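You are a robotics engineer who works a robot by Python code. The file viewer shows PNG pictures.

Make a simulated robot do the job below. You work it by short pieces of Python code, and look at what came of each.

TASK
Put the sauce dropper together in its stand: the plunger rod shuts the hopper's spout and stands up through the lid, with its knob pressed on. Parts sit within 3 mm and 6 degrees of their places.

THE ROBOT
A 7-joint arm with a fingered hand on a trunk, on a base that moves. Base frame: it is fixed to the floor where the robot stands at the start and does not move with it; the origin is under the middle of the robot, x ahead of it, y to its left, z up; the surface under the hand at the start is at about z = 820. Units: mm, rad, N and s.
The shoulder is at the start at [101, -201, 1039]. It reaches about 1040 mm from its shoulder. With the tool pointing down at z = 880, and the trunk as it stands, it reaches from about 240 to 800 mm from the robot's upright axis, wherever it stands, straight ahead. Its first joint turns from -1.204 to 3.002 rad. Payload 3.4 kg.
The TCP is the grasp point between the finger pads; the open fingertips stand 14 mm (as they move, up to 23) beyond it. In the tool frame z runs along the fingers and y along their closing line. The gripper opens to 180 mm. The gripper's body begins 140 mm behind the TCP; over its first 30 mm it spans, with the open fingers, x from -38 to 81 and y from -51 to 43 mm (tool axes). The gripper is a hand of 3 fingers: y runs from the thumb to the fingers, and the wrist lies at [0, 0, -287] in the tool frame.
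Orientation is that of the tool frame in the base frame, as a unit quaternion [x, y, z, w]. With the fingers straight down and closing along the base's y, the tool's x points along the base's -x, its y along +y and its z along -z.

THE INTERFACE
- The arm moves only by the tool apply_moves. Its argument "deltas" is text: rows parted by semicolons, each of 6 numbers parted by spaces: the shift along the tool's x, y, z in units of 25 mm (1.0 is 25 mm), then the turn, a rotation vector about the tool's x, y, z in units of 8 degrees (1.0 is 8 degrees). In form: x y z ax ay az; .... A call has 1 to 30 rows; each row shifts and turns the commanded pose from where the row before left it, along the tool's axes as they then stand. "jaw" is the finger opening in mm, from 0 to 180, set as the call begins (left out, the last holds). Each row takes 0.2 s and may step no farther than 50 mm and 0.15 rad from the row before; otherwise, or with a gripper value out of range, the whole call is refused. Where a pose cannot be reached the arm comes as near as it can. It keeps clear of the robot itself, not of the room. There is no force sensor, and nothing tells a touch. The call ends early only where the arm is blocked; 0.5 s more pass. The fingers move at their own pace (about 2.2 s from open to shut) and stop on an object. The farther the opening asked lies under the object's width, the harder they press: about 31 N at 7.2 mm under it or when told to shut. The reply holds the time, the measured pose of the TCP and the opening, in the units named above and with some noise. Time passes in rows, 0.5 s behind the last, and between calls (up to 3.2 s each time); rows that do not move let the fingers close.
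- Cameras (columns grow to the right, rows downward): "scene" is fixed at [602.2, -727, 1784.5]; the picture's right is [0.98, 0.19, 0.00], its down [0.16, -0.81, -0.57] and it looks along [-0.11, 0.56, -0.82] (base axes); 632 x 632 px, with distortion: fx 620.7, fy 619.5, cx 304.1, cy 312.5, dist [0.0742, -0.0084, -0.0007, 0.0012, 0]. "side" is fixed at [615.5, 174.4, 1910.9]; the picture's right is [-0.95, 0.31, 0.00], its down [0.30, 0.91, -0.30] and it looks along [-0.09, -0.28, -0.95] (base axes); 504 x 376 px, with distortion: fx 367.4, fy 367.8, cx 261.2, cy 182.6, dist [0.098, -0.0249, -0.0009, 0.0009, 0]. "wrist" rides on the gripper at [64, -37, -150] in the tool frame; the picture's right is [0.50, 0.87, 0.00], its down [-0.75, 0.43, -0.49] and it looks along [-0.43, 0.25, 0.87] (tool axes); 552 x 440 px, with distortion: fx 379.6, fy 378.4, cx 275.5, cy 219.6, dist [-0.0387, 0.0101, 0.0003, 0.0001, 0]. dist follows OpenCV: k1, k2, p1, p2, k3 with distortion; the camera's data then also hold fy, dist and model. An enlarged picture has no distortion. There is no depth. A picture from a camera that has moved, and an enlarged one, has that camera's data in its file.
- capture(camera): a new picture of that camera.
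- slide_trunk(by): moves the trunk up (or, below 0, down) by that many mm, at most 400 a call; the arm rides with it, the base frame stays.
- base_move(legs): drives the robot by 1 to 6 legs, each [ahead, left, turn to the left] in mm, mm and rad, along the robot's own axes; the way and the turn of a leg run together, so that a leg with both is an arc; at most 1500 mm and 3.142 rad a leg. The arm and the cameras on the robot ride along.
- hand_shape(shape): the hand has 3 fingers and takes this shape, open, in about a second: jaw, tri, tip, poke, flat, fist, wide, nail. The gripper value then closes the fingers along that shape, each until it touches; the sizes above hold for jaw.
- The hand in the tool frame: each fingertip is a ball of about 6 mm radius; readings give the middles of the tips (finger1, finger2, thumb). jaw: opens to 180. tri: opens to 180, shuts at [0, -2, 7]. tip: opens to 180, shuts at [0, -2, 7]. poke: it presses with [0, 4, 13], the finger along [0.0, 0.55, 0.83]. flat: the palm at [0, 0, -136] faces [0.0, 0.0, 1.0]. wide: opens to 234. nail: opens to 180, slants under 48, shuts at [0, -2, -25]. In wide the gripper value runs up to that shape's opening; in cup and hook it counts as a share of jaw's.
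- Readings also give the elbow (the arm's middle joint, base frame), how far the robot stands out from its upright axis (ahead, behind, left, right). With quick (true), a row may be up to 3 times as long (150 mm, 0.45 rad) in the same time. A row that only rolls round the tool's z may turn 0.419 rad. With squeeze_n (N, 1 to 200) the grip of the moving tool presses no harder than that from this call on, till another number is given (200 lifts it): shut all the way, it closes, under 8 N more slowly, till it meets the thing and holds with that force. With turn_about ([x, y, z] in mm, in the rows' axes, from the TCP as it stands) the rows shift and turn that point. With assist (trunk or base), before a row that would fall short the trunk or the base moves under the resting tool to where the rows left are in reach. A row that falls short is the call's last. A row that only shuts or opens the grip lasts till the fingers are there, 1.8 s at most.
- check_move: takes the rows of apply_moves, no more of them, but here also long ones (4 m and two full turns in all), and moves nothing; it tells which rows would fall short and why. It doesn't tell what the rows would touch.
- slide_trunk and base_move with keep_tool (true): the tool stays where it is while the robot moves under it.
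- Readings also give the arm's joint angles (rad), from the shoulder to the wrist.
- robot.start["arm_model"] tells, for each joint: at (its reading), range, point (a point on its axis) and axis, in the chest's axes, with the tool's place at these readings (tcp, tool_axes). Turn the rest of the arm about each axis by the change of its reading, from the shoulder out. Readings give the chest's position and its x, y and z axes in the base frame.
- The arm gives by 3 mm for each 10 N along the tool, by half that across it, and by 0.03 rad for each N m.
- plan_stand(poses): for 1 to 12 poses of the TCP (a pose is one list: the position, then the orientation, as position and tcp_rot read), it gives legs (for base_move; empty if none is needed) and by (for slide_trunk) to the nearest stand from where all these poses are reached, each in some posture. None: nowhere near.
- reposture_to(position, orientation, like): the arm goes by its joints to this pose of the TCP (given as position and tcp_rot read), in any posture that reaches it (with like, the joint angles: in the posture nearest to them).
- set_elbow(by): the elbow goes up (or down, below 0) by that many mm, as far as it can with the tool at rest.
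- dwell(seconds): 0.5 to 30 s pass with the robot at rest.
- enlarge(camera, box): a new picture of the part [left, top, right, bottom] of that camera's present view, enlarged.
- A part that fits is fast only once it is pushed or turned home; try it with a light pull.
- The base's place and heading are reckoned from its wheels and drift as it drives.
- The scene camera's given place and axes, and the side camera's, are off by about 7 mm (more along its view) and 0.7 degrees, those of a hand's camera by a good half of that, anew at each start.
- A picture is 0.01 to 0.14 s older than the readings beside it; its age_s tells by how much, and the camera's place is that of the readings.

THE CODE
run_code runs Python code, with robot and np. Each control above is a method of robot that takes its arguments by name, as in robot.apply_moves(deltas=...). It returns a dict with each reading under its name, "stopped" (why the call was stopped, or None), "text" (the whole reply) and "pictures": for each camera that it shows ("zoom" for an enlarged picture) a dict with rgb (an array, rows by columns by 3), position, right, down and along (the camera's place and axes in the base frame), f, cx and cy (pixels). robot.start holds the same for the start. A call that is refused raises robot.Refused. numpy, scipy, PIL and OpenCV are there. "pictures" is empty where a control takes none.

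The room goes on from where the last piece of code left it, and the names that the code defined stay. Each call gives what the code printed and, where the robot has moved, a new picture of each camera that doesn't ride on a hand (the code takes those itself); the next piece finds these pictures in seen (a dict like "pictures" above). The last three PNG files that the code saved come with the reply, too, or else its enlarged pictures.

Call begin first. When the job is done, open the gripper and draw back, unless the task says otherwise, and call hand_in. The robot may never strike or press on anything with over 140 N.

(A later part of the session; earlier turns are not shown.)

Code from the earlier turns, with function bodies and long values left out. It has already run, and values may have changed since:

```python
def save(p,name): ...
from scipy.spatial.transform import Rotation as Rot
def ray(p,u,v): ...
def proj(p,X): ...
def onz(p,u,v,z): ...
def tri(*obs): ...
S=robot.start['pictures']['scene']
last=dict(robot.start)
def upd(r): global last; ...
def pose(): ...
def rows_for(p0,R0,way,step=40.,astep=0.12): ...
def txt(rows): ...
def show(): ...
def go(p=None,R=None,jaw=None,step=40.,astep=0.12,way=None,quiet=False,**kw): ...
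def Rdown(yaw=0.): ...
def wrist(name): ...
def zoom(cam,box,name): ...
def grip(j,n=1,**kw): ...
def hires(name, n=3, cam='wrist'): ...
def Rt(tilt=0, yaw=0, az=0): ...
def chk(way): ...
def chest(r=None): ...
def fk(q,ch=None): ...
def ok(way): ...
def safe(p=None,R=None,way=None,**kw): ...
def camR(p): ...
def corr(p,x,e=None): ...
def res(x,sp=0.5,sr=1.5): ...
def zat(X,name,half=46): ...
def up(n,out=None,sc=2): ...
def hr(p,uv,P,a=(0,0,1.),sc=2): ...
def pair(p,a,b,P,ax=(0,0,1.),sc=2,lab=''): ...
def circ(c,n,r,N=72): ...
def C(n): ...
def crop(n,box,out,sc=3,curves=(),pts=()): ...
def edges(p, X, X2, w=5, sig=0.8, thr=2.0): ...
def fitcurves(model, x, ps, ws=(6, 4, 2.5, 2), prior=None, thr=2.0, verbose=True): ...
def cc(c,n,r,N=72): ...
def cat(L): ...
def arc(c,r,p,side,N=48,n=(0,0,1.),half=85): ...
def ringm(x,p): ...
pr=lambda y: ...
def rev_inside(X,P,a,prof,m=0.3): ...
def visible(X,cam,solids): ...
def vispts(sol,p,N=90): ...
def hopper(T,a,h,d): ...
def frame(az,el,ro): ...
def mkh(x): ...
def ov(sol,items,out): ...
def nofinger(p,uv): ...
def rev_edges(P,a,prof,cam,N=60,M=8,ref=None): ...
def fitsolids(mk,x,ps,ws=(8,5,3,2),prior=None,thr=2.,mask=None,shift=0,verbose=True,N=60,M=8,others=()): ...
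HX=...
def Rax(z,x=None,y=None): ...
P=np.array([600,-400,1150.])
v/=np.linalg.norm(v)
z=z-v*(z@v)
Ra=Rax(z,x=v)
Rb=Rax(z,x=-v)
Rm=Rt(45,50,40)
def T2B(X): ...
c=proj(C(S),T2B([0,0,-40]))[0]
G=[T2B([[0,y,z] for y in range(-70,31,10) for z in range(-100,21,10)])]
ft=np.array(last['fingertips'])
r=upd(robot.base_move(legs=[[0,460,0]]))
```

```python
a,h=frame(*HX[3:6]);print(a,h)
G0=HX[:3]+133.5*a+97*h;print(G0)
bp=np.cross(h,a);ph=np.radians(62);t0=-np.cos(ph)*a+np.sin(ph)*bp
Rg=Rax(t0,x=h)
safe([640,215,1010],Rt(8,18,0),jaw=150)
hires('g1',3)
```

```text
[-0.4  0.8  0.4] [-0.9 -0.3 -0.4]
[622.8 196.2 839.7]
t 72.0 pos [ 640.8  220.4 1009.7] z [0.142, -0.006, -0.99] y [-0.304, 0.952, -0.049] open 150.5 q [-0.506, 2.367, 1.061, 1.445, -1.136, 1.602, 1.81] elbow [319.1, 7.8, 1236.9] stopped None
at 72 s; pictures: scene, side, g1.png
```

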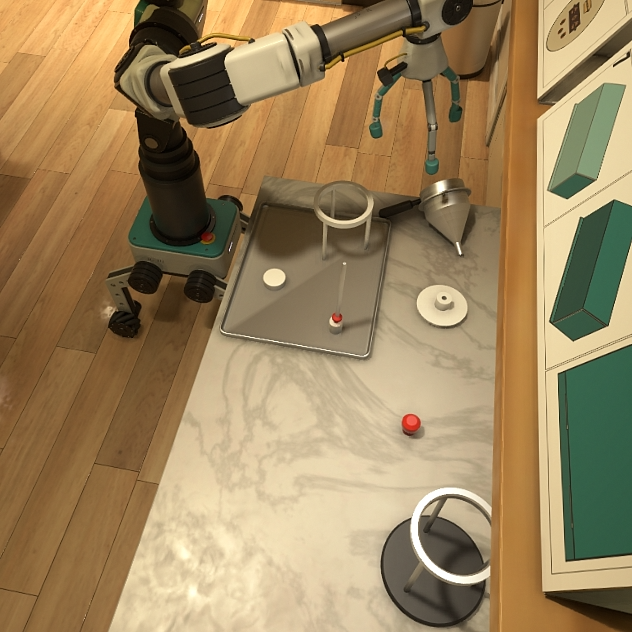

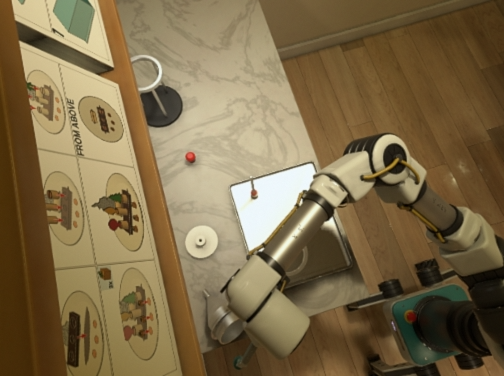

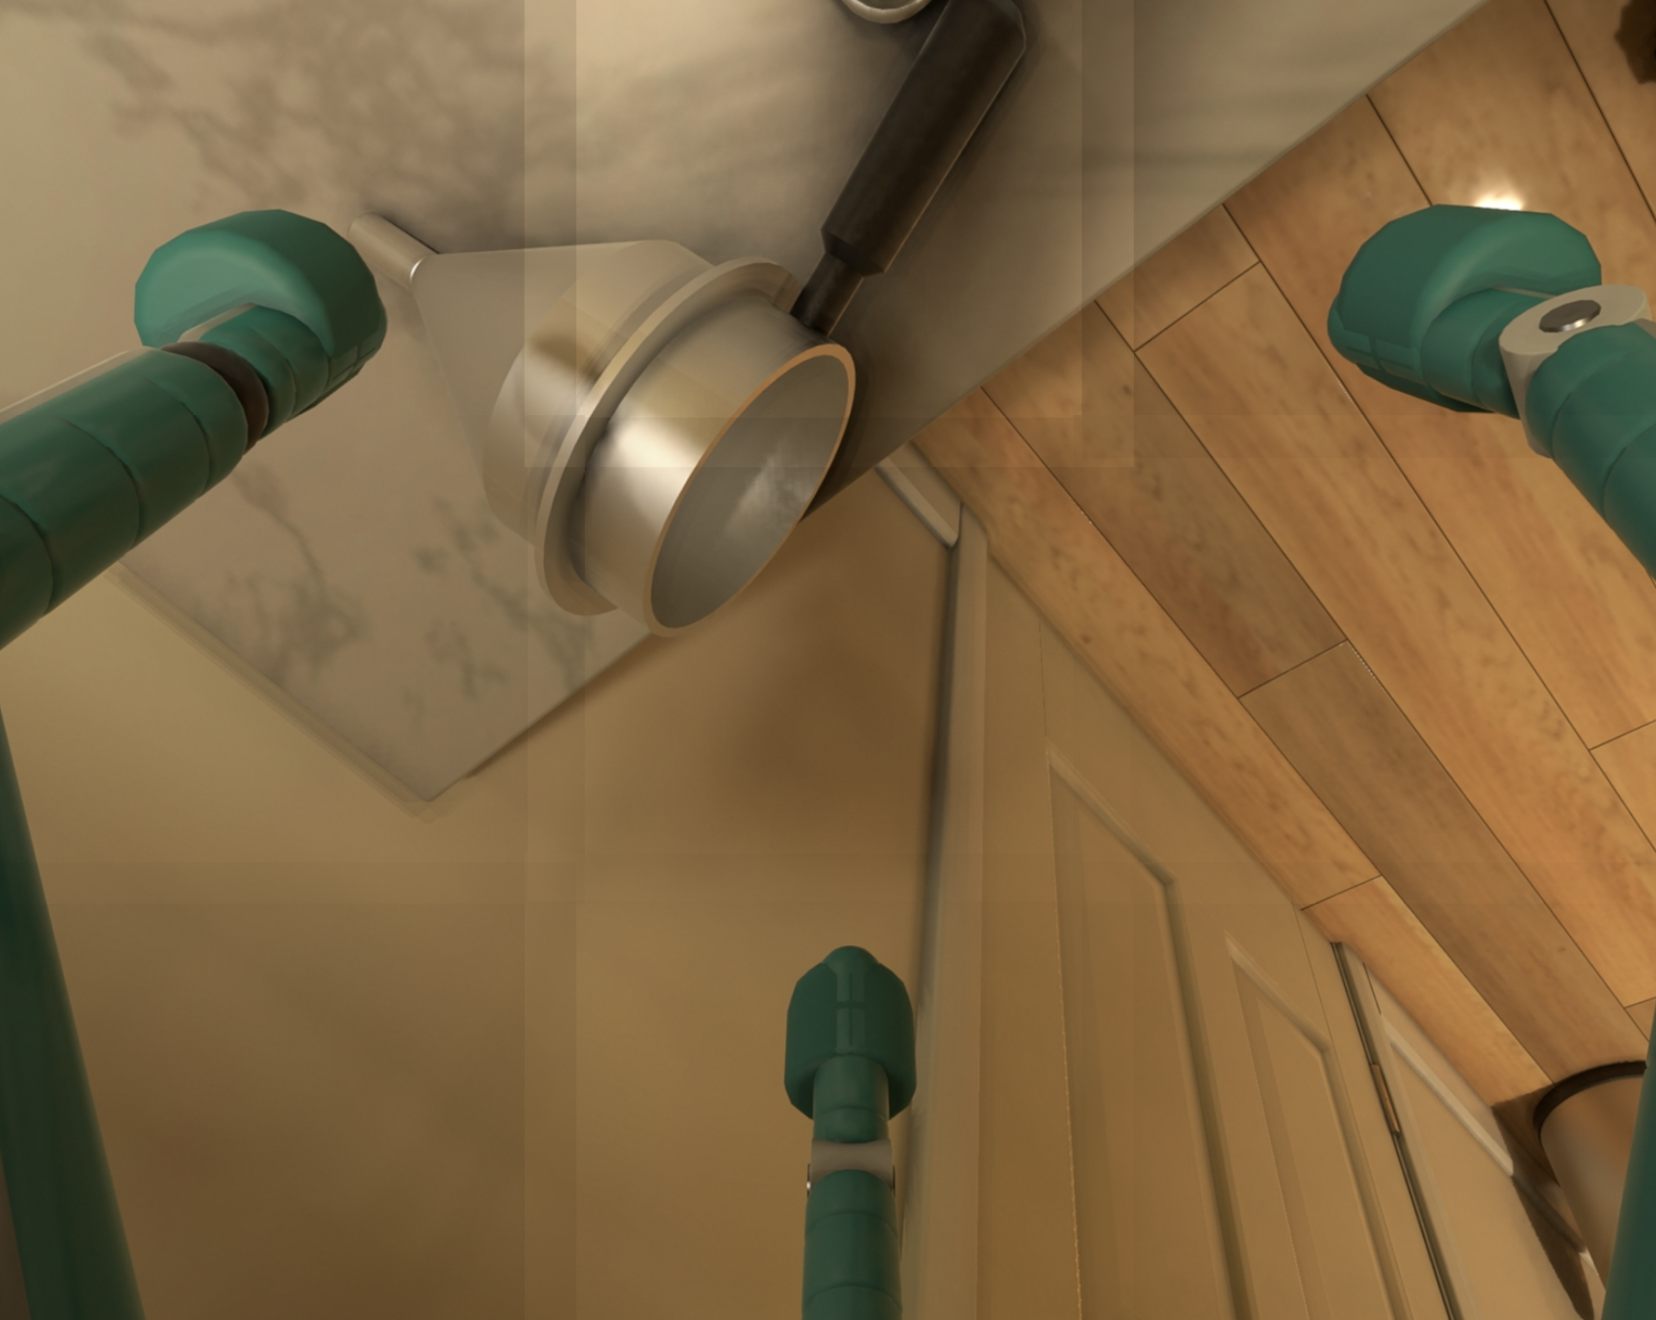

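```python
x0=HX.copy();x0[6:]=[6.3,25,92,45,116,4,54,145.5,133.5,6,64,10,136];x0[2]=825.5;x0[4]=22.5
ov(mkh(x0),[('g0',[380,80,760,420],2),('g1',[320,0,1060,680],1)],'o')
sg=np.array([.5,2,2,1,2,.3,1,2,2,.5,2,.5,2])
HX2=fitsolids(mkh,x0,[C('g0'),C('g1')],ws=(14,10,8,6,4,3,2),mask=nofinger,shift=1,prior=lambda y:(y-x0)[6:]/sg*2)
ov(mkh(HX2),[('g0',[380,80,760,420],2),('g1',[320,0,1060,680],1)],'o2')
```

```text
fit [758.54, 109.36, 825.71, 115.37, 23.0, -23.27, 6.54, 25.36, 91.27, 44.95, 120.31, -0.0, 53.9, 144.34, 132.39, 5.56, 62.77, 9.8, 134.22] shifts [-2.3 -1.8 -0.1  0.1] med 0.24 n 750
at 72 s; pictures: o.png, o2.png
```

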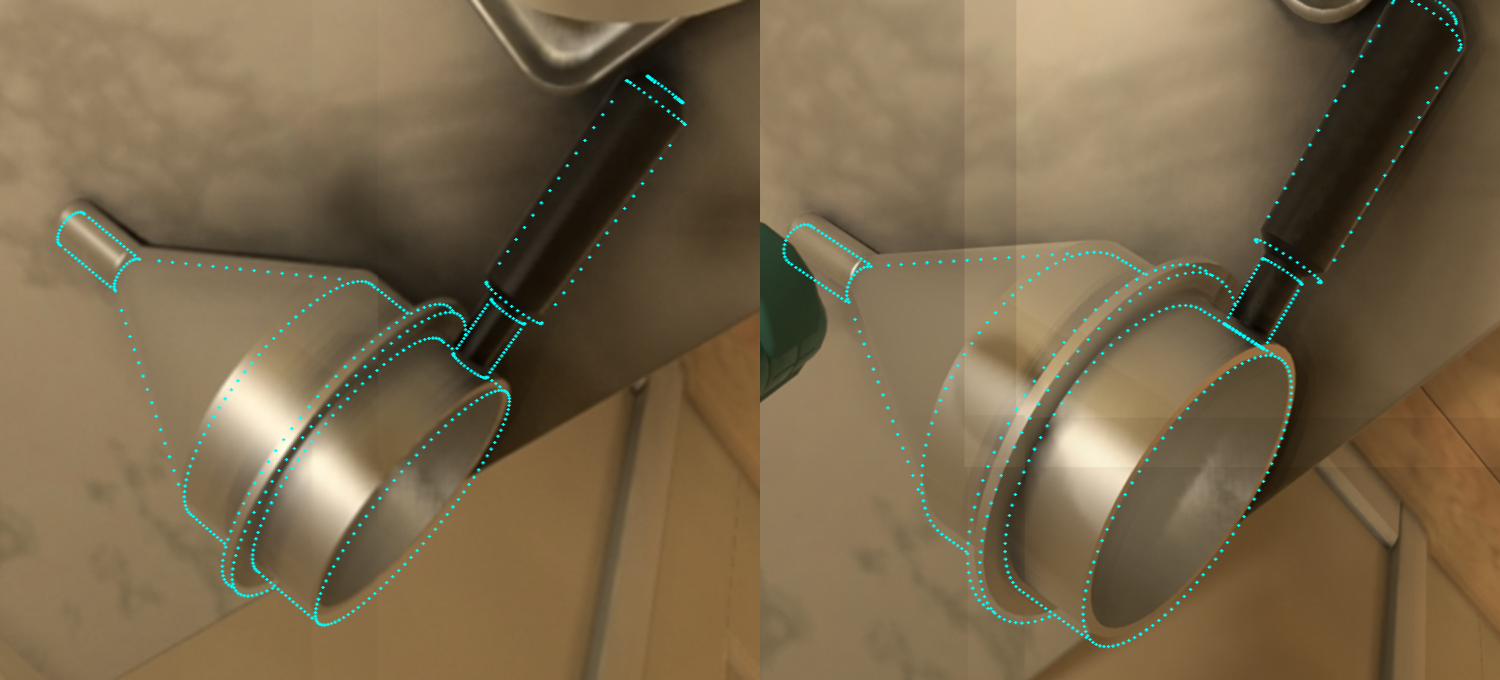

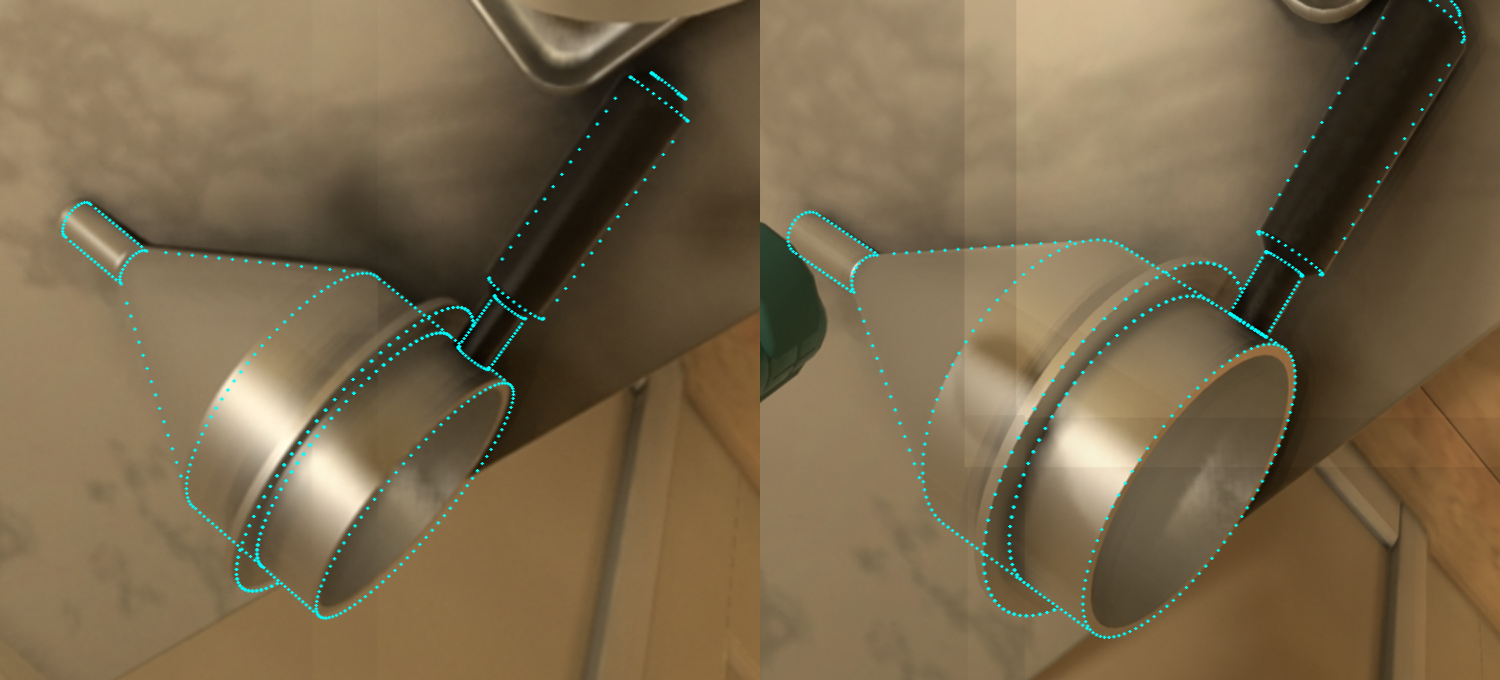

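```python
HD=np.array([6.5,25.3,91.3,45,116.3,4,54,144.4,132.4,5.6,63,10,135])
a,h=frame(*HX2[3:6]);T=HX2[:3]
G0=T+132.4*a+95*h
bp=np.cross(h,a);ph=np.radians(62);t0=-np.cos(ph)*a+np.sin(ph)*bp
Rg=Rax(t0,x=h)
for dg in (-3,3):
    R=Rg*Rot.from_euler('y',dg,degrees=True);print(dg,R.apply([0,0,1]).round(3).tolist())
Rg=Rg*Rot.from_euler('y',3,degrees=True)
PG=G0-Rg.apply([0,-5.8,7])
print('TCP',PG,'cam',PG+Rg.apply([64,-37,-150]),'f1',PG+Rg.apply([26,15,7]),'f1pad',PG+Rg.apply([35,20,17]),'thumb',PG+Rg.apply([0,-30,7]),'thumbpad',PG+Rg.apply([0,-50,0]))
RK=fitcurves(ringm,[515,98,940,47,57,12,1.5],[C('c1'),C('c2'),C('c5'),C('c6'),C('Zs0')],ws=(8,5,3,2),prior=pr)
print('tray corner',onz(C('g0'),660,124,832),onz(C('g0'),720,90,832),onz(C('g0'),605,64,832))
def settle(t=0.5):
    return upd(robot.dwell(seconds=t))
settle()
safe(PG-Rg.apply([0,0,55]),Rg,jaw=48,step=25);settle();show()
hires('g2',2)
```

```text
-3 [0.411, 0.059, -0.91]
3 [0.317, 0.032, -0.948]
TCP [617.5 200.7 849.2] cam [520.8 143.8 973.2] f1 [592.2 208.8 833.6] f1pad [585.8 211.6 821.1] thumb [627.3 172.  844.1] thumbpad [630.1 152.4 851.8]
fit [518.56, 95.46, 942.96, 47.97, 55.97, 14.82, 1.8] med 0.65 n 720
tray corner [608.5 167.6 832. ] [573.  172.4 832. ] [612.7 124.9 832. ]
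t 74.1 pos [601.  201.1 904. ] z [0.312, 0.033, -0.949] y [-0.253, 0.966, -0.049] open 54.1 q [-0.518, 2.08, 1.009, 1.888, -1.391, 1.33, 2.044] elbow [259.8, -63.3, 1175.3] stopped None
t 74.6 pos [601.1 201.1 904.3] z [0.318, 0.037, -0.948] y [-0.257, 0.965, -0.049] open 47.1 q [-0.518, 2.079, 1.009, 1.89, -1.391, 1.328, 2.044] elbow [261.7, -66.0, 1176.0] stopped None
at 75 s; pictures: scene, side, g2.png
```

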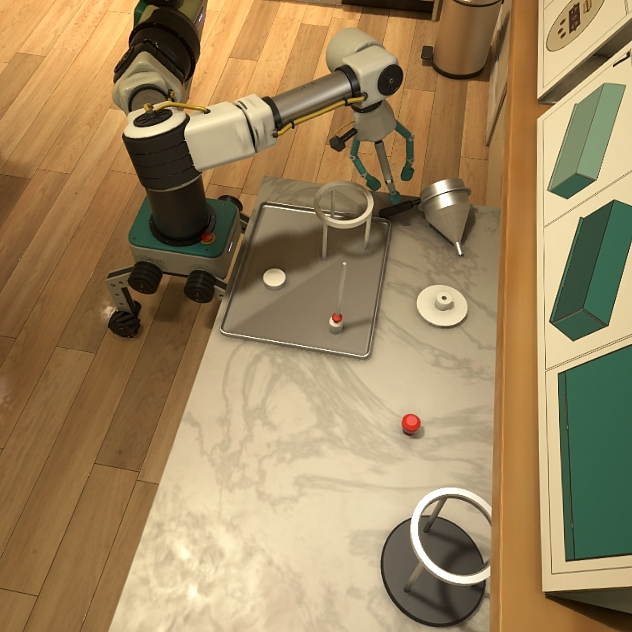

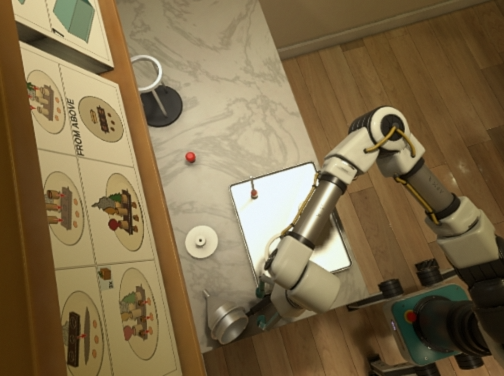

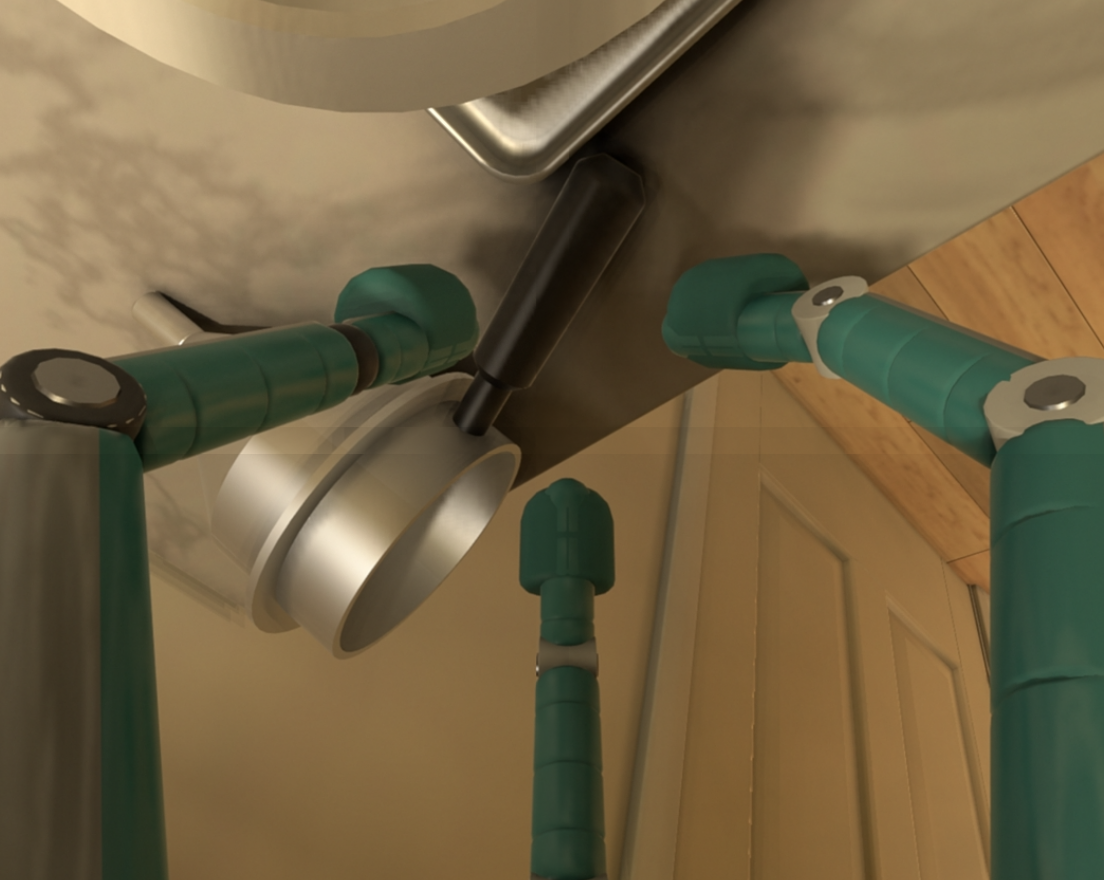

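```python
def mkh6(x): return mkh(np.r_[x[:6],HD])
H6=fitsolids(mkh6,HX2[:6],[C('g1'),C('g2')],ws=(8,6,4,3,2),mask=nofinger,shift=0.7)
ov(mkh6(H6),[('g2',[100,100,760,700],1)],'o')
a,h=frame(*H6[3:6]);G1=H6[:3]+132.4*a+95*h;print(G0,G1)
zoom('scene',[305,110,425,230],'z1')
```

```text
fit [759.09, 110.01, 826.12, 115.39, 23.0, -23.42] shifts [-0.2 -3.5 -2.6  0.1] med 0.3 n 595
[621.2 195.3 842.9] [621.8 196.1 843.1]
at 75 s; pictures: o.png, z1.png
```

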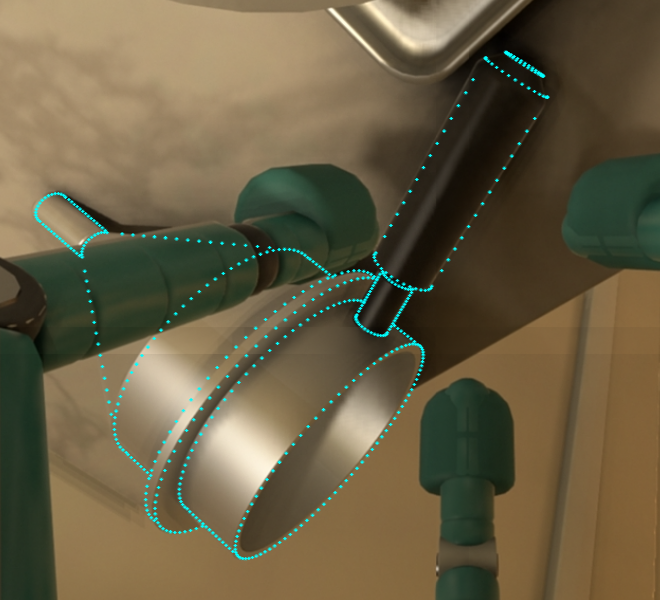

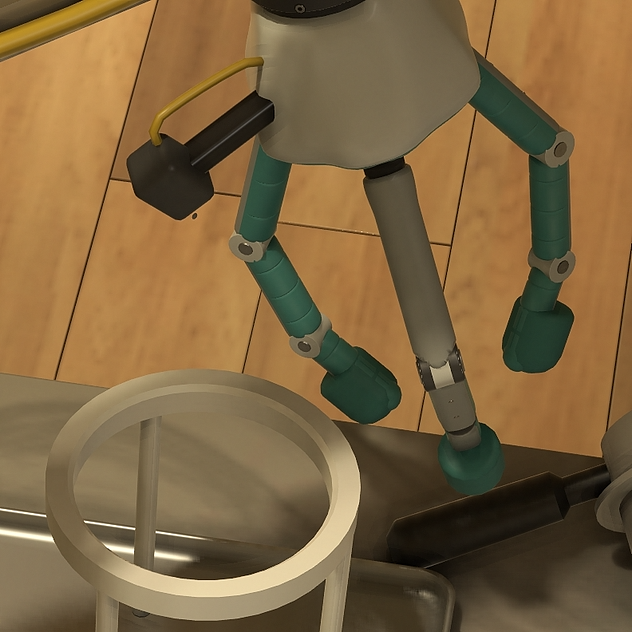

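```python
def refine(P,R,n=3,tol=0.5):
    for i in range(n):
        settle();p,r=pose();e=np.linalg.norm(p-P);ea=np.degrees((r.inv()*R).magnitude())
        if e<tol and ea<0.25: break
        go(P,R,quiet=True)
    settle();p,r=pose();print('err',p-P,'ang %.2f'%np.degrees((r.inv()*R).magnitude()))
PG=(G0+G1)/2-Rg.apply([0,-6,7])
safe(PG-Rg.apply([0,0,12]),Rg,step=12);refine(PG-Rg.apply([0,0,12]),Rg,1)
go(PG,Rg,step=6);settle();show();print(PG,last['fingertips'])
zoom('wrist',[150,90,400,290],'z2');crop('z2',None,'z2',2,[vispts(mkh6(H6),C('z2'))])
zoom('scene',[335,150,445,260],'z1')
```

```text
t 76.6 pos [613.9 196.5 858.7] z [0.315, 0.028, -0.949] y [-0.252, 0.966, -0.055] open 47.1 q [-0.579, 2.087, 0.974, 1.885, -1.449, 1.251, 2.058] elbow [272.1, -61.0, 1162.7] stopped None
err [0.9 0.2 0.8] ang 0.11
t 79.2 pos [616.7 201.1 848.5] z [0.317, 0.03, -0.948] y [-0.253, 0.966, -0.054] open 47.1 q [-0.593, 2.1, 0.96, 1.888, -1.459, 1.227, 2.072] elbow [279.3, -60.4, 1160.6] stopped None
t 79.7 pos [616.6 201.  848.4] z [0.317, 0.03, -0.948] y [-0.253, 0.966, -0.054] open 47.1 q [-0.593, 2.098, 0.96, 1.888, -1.461, 1.227, 2.072] elbow [279.3, -60.4, 1160.6] stopped None
[617.7 201.3 849.3] [[27.1, 15.7, 8.9], [-26.2, 14.6, 7.1], [0.4, -30.2, 7.4]]
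at 80 s; pictures: scene, side, z2.png, z1.png
```

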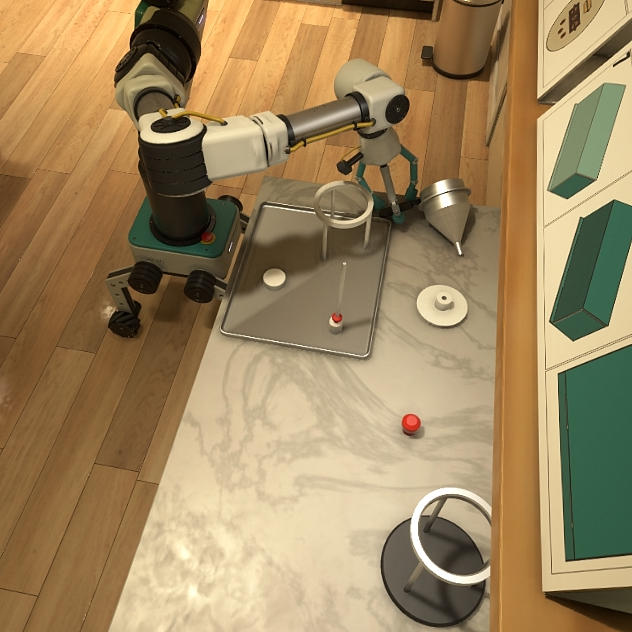

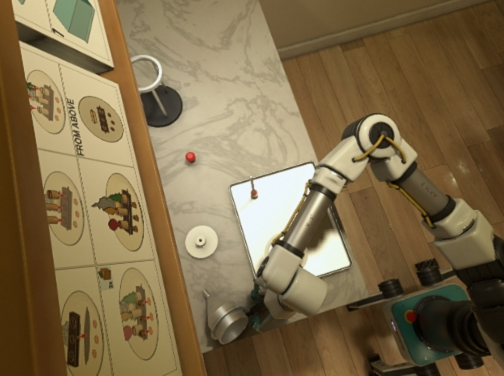

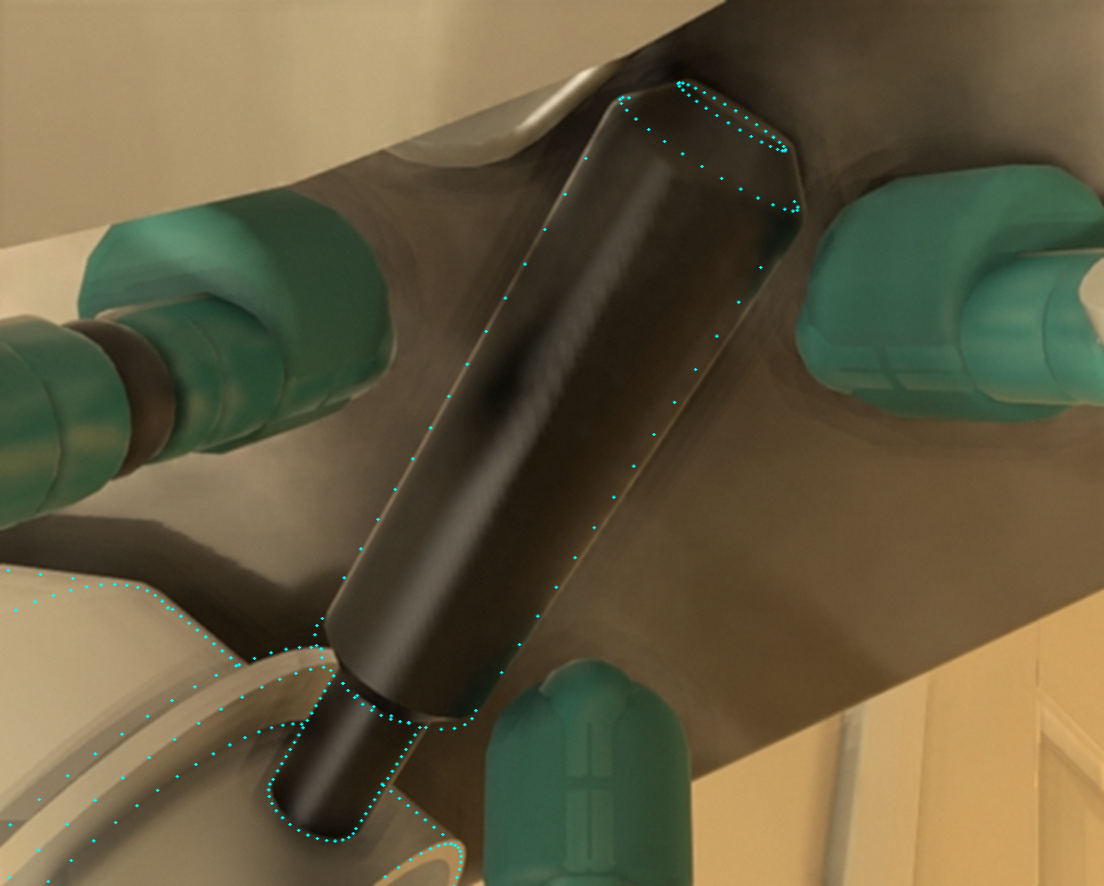

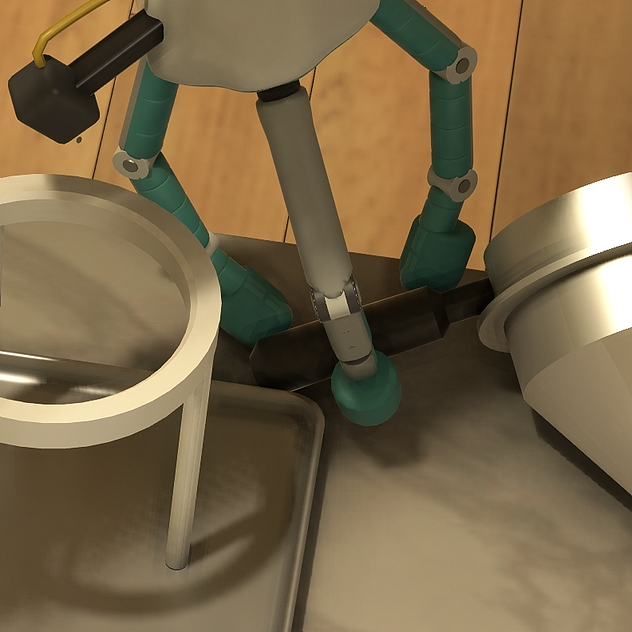

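```python
grip(34,2);grip(0,4)
zoom('wrist',[150,90,400,290],'z2');crop('z2',None,'z2',1,[vispts(mkh6(H6),C('z2'))])
p,R=pose();go(p+[0,0,15],R,step=4);settle();print(last['fingertips'],last['opening'])
hires('g3',2);zoom('scene',[360,140,490,270],'z1')
```

```text
34 -> 32.7 [[20.1, 12.9, 7.9], [-20.1, 12.1, 6.8], [0.5, -22.6, 8.8]] None
0 -> 21.0 [[5.7, 6.6, 8.6], [-16.3, 9.6, 7.3], [-0.5, -24.4, 7.2]] None
t 84.0 pos [615.5 200.9 863.5] z [0.318, 0.038, -0.947] y [-0.254, 0.966, -0.046] open 22.1 q [-0.569, 2.091, 0.967, 1.885, -1.436, 1.243, 2.056] elbow [270.7, -64.9, 1162.7] stopped None
[[-0.6, 6.7, 5.5], [-6.3, 7.3, 2.9], [-0.3, -18.9, 4.9]] 22.1
at 85 s; pictures: scene, side, z2.png, g3.png, z1.png
```

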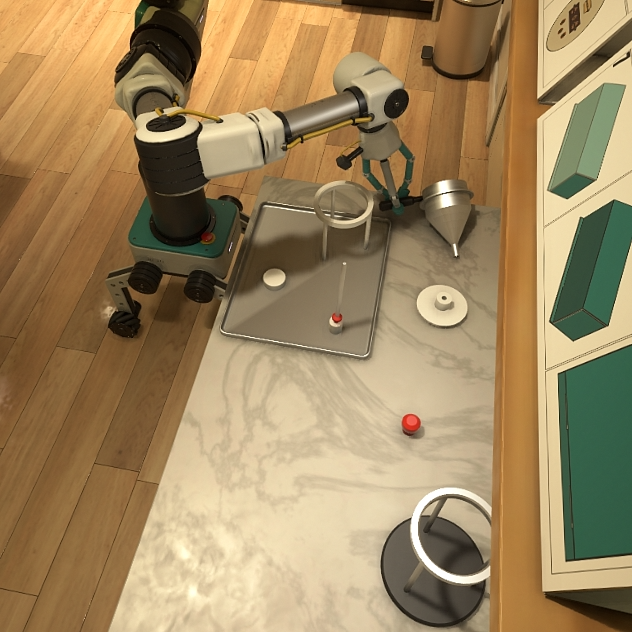

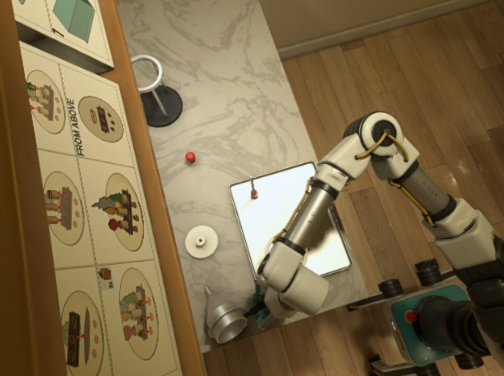

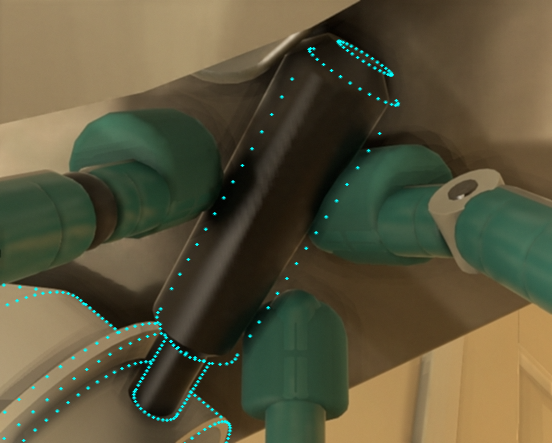

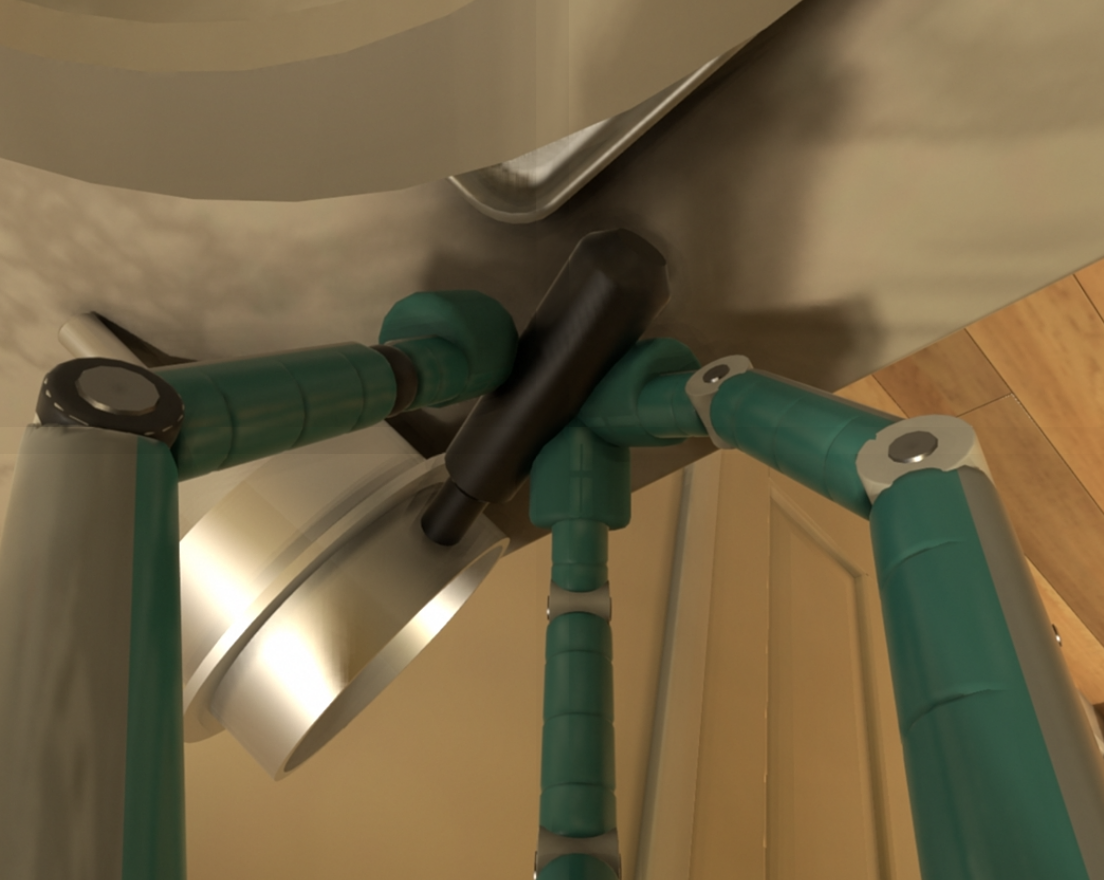

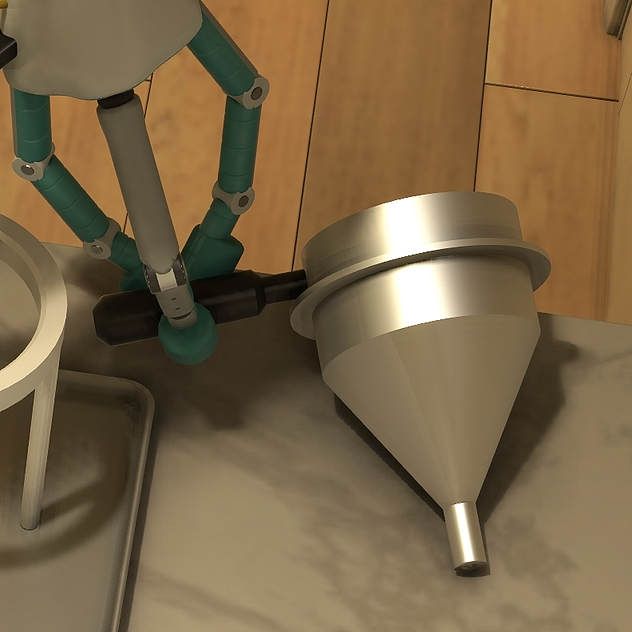

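```python
p,R=pose();go(p-[0,0,14],R,step=4)
grip(30,2);grip(48,2)
hires('g3',2);zoom('scene',[360,140,490,270],'z1')
H7=fitsolids(mkh6,H6,[C('g3')],ws=(20,14,8,6,4,3,2),mask=nofinger,prior=lambda y:(y-H6)/np.array([5,5,.3,3,.3,.3])*3)
ov(mkh6(H7),[('g3',[0,100,760,880],1)],'g3')
```

```text
t 85.7 pos [615.7 200.7 851.4] z [0.321, 0.038, -0.946] y [-0.252, 0.967, -0.046] open 22.2 q [-0.583, 2.091, 0.953, 1.892, -1.454, 1.218, 2.066] elbow [276.0, -59.0, 1160.1] stopped None
30 -> 26.5 [[2.6, 10.3, 6.2], [-10.7, 9.7, 4.0], [-0.6, -20.9, 6.1]] None
48 -> 46.5 [[26.2, 14.7, 7.2], [-26.5, 14.6, 6.5], [-0.1, -30.1, 7.7]] None
fit [750.39, 99.98, 826.53, 111.14, 22.91, -22.89] shifts [-0. -0.] med 0.3 n 264
at 88 s; pictures: scene, side, z1.png, g3.png
```

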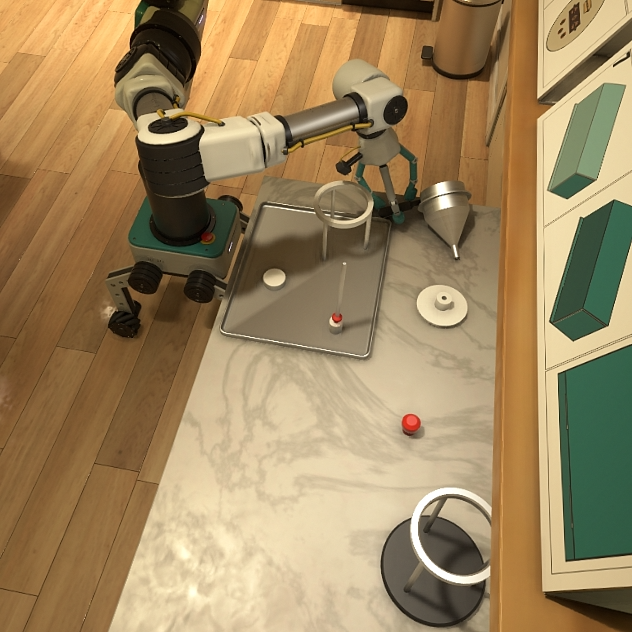

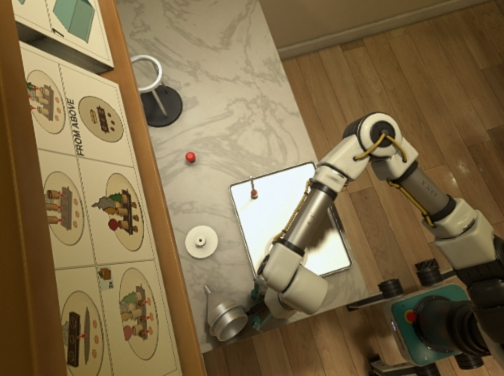

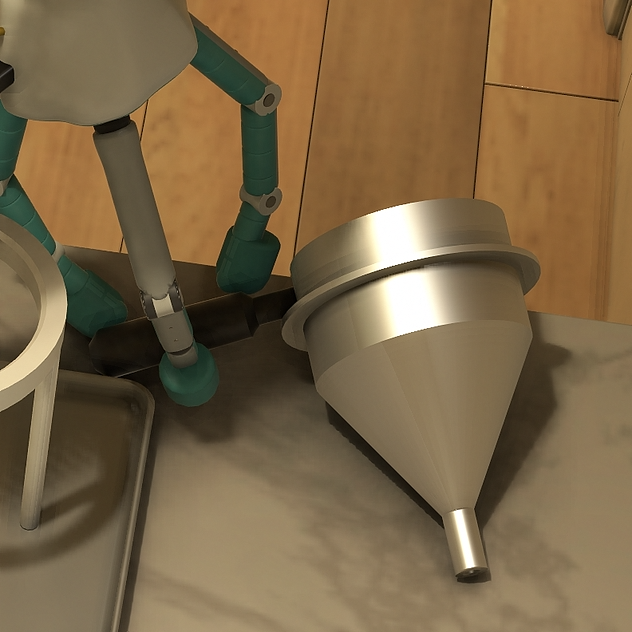

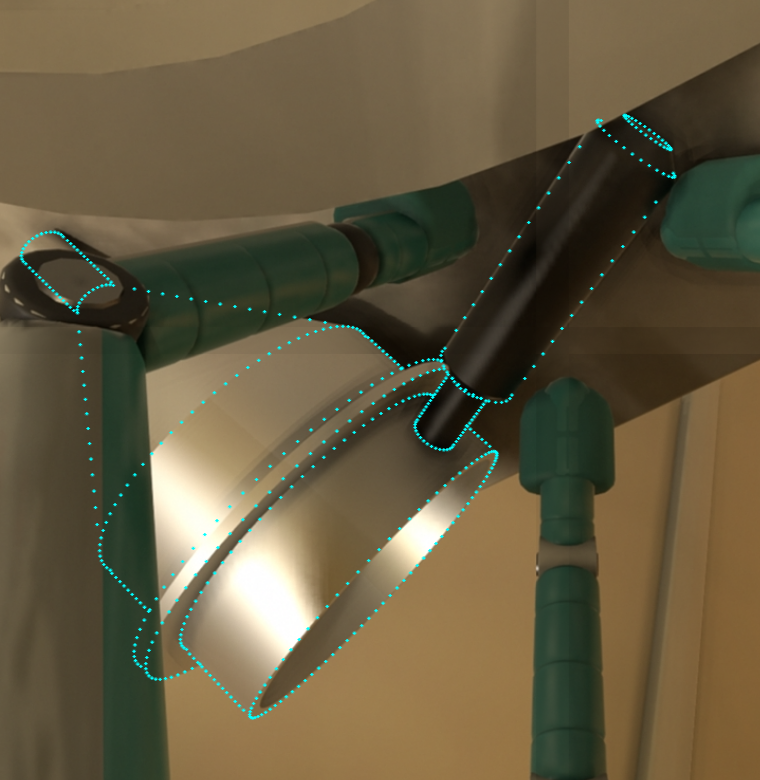

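```python
a,h=frame(*H7[3:6]);G0=H7[:3]+132.4*a+90*h
bp=np.cross(h,a);ph=np.radians(62);t0=-np.cos(ph)*a+np.sin(ph)*bp
Rg=Rax(t0,x=h)*Rot.from_euler('y',2,degrees=True)
PG=G0-Rg.apply([0,-5.5,7.5]);print(PG,pose()[0],PG+Rg.apply([64,-37,-150]))
go(PG,Rg,jaw=43,step=3,astep=0.02);refine(PG,Rg,1)
grip(32,2);grip(24,4)
p,R=pose();go(p+[0,0,15],R,step=3);settle();print(last['fingertips'],last['opening'])
zoom('wrist',[0,80,420,415],'z2');zoom('scene',[360,140,490,270],'z1')
```

```text
[620.7 201.9 852.6] [614.9 201.2 850. ] [518.7 151.9 975.4]
t 89.6 pos [621.7 201.3 853. ] z [0.33, 0.006, -0.944] y [-0.182, 0.982, -0.057] open 42.7 q [-0.576, 2.126, 0.944, 1.883, -1.471, 1.222, 2.159] elbow [282.8, -57.2, 1169.9] stopped None
err [-0.6 -0.1 -0.5] ang 0.24
32 -> 31.9 [[20.1, 11.8, 7.8], [-20.3, 11.2, 6.4], [0.2, -22.6, 7.3]] None
24 -> 24.3 [[4.8, 8.5, 3.3], [-6.7, 7.6, 3.8], [-0.2, -18.3, 7.3]] None
t 95.6 pos [620.2 202.  866.8] z [0.33, 0.006, -0.944] y [-0.182, 0.982, -0.057] open 22.0 q [-0.578, 2.119, 0.983, 1.876, -1.459, 1.26, 2.15] elbow [281.2, -52.8, 1166.8] stopped None
[[16.2, 8.6, 8.1], [-16.3, 8.1, 8.2], [-0.8, -18.8, 8.0]] 22.0
at 96 s; pictures: scene, side, z2.png, z1.png
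```

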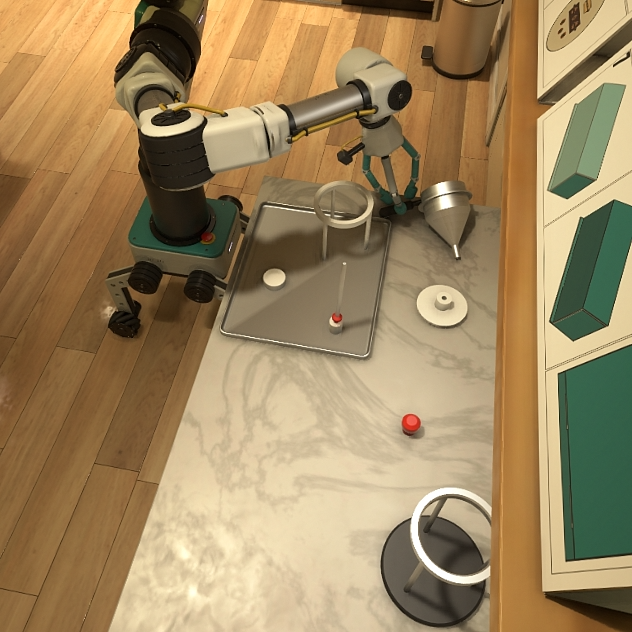

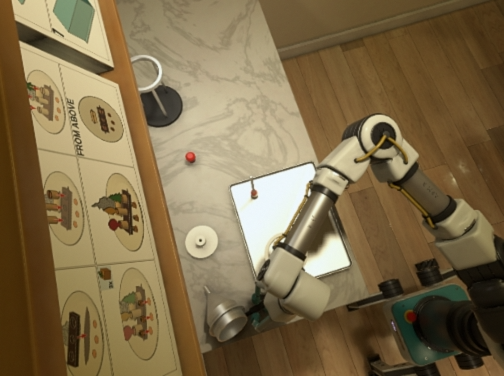

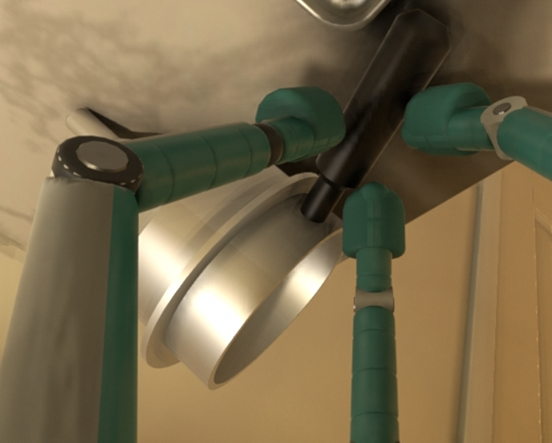

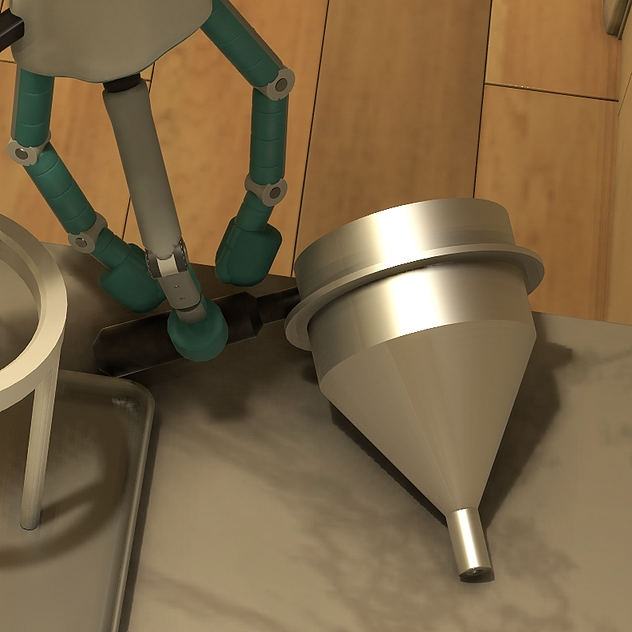

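```python
grip(44,2)
hires('g3',2)
H8=fitsolids(mkh6,H7,[C('g3')],ws=(14,8,6,4,3,2),mask=nofinger,prior=lambda y:(y-np.r_[H7[:2],H6[2],H7[3],H6[4:]])/np.array([5,5,.3,3,.3,.3])*3)
a,h=frame(*H8[3:6]);G0=H8[:3]+132.4*a+90*h
bp=np.cross(h,a);t0=-np.cos(ph)*a+np.sin(ph)*bp
Rg=Rax(t0,x=h)*Rot.from_euler('y',2,degrees=True)
PG=G0-Rg.apply([0,-5.5,6.5])
go(PG,Rg,step=4,astep=0.02);refine(PG,Rg,1)
for sq in (4,8,12,18):
    print('squeeze',sq);grip(0,5,squeeze_n=sq)
    if sq==8: zoom('wrist',[150,90,400,290],'z1')
zoom('wrist',[150,90,400,290],'z2')
```

```text
44 -> 41.3 [[23.9, 13.7, 7.1], [-25.2, 13.7, 7.7], [0.3, -27.8, 8.1]] None
fit [752.28, 100.75, 825.96, 110.79, 22.93, -22.69] shifts [ 0. -0.] med 0.31 n 290
t 98.5 pos [622.9 203.6 852.1] z [0.321, 0.003, -0.947] y [-0.18, 0.982, -0.058] open 41.3 q [-0.6, 2.131, 0.965, 1.873, -1.473, 1.23, 2.159] elbow [286.2, -53.9, 1166.3] stopped None
err [ 1.7  0.2 -0.9] ang 0.21
squeeze 4
0 -> 20.0 [[6.0, 6.5, 8.0], [-12.8, 8.2, 5.5], [-0.1, -23.1, 8.6]] None
squeeze 8
0 -> 19.0 [[1.4, 5.7, 7.1], [-8.4, 5.9, 5.1], [-0.1, -22.5, 8.2]] None
squeeze 12
0 -> 19.8 [[1.9, 4.6, 6.5], [-7.8, 6.6, 4.7], [0.2, -21.9, 6.0]] None
squeeze 18
0 -> 19.9 [[2.0, 4.8, 5.9], [-8.0, 4.6, 5.0], [0.2, -21.9, 6.0]] None
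at 105 s; pictures: scene, side, g3.png, z1.png, z2.png
```

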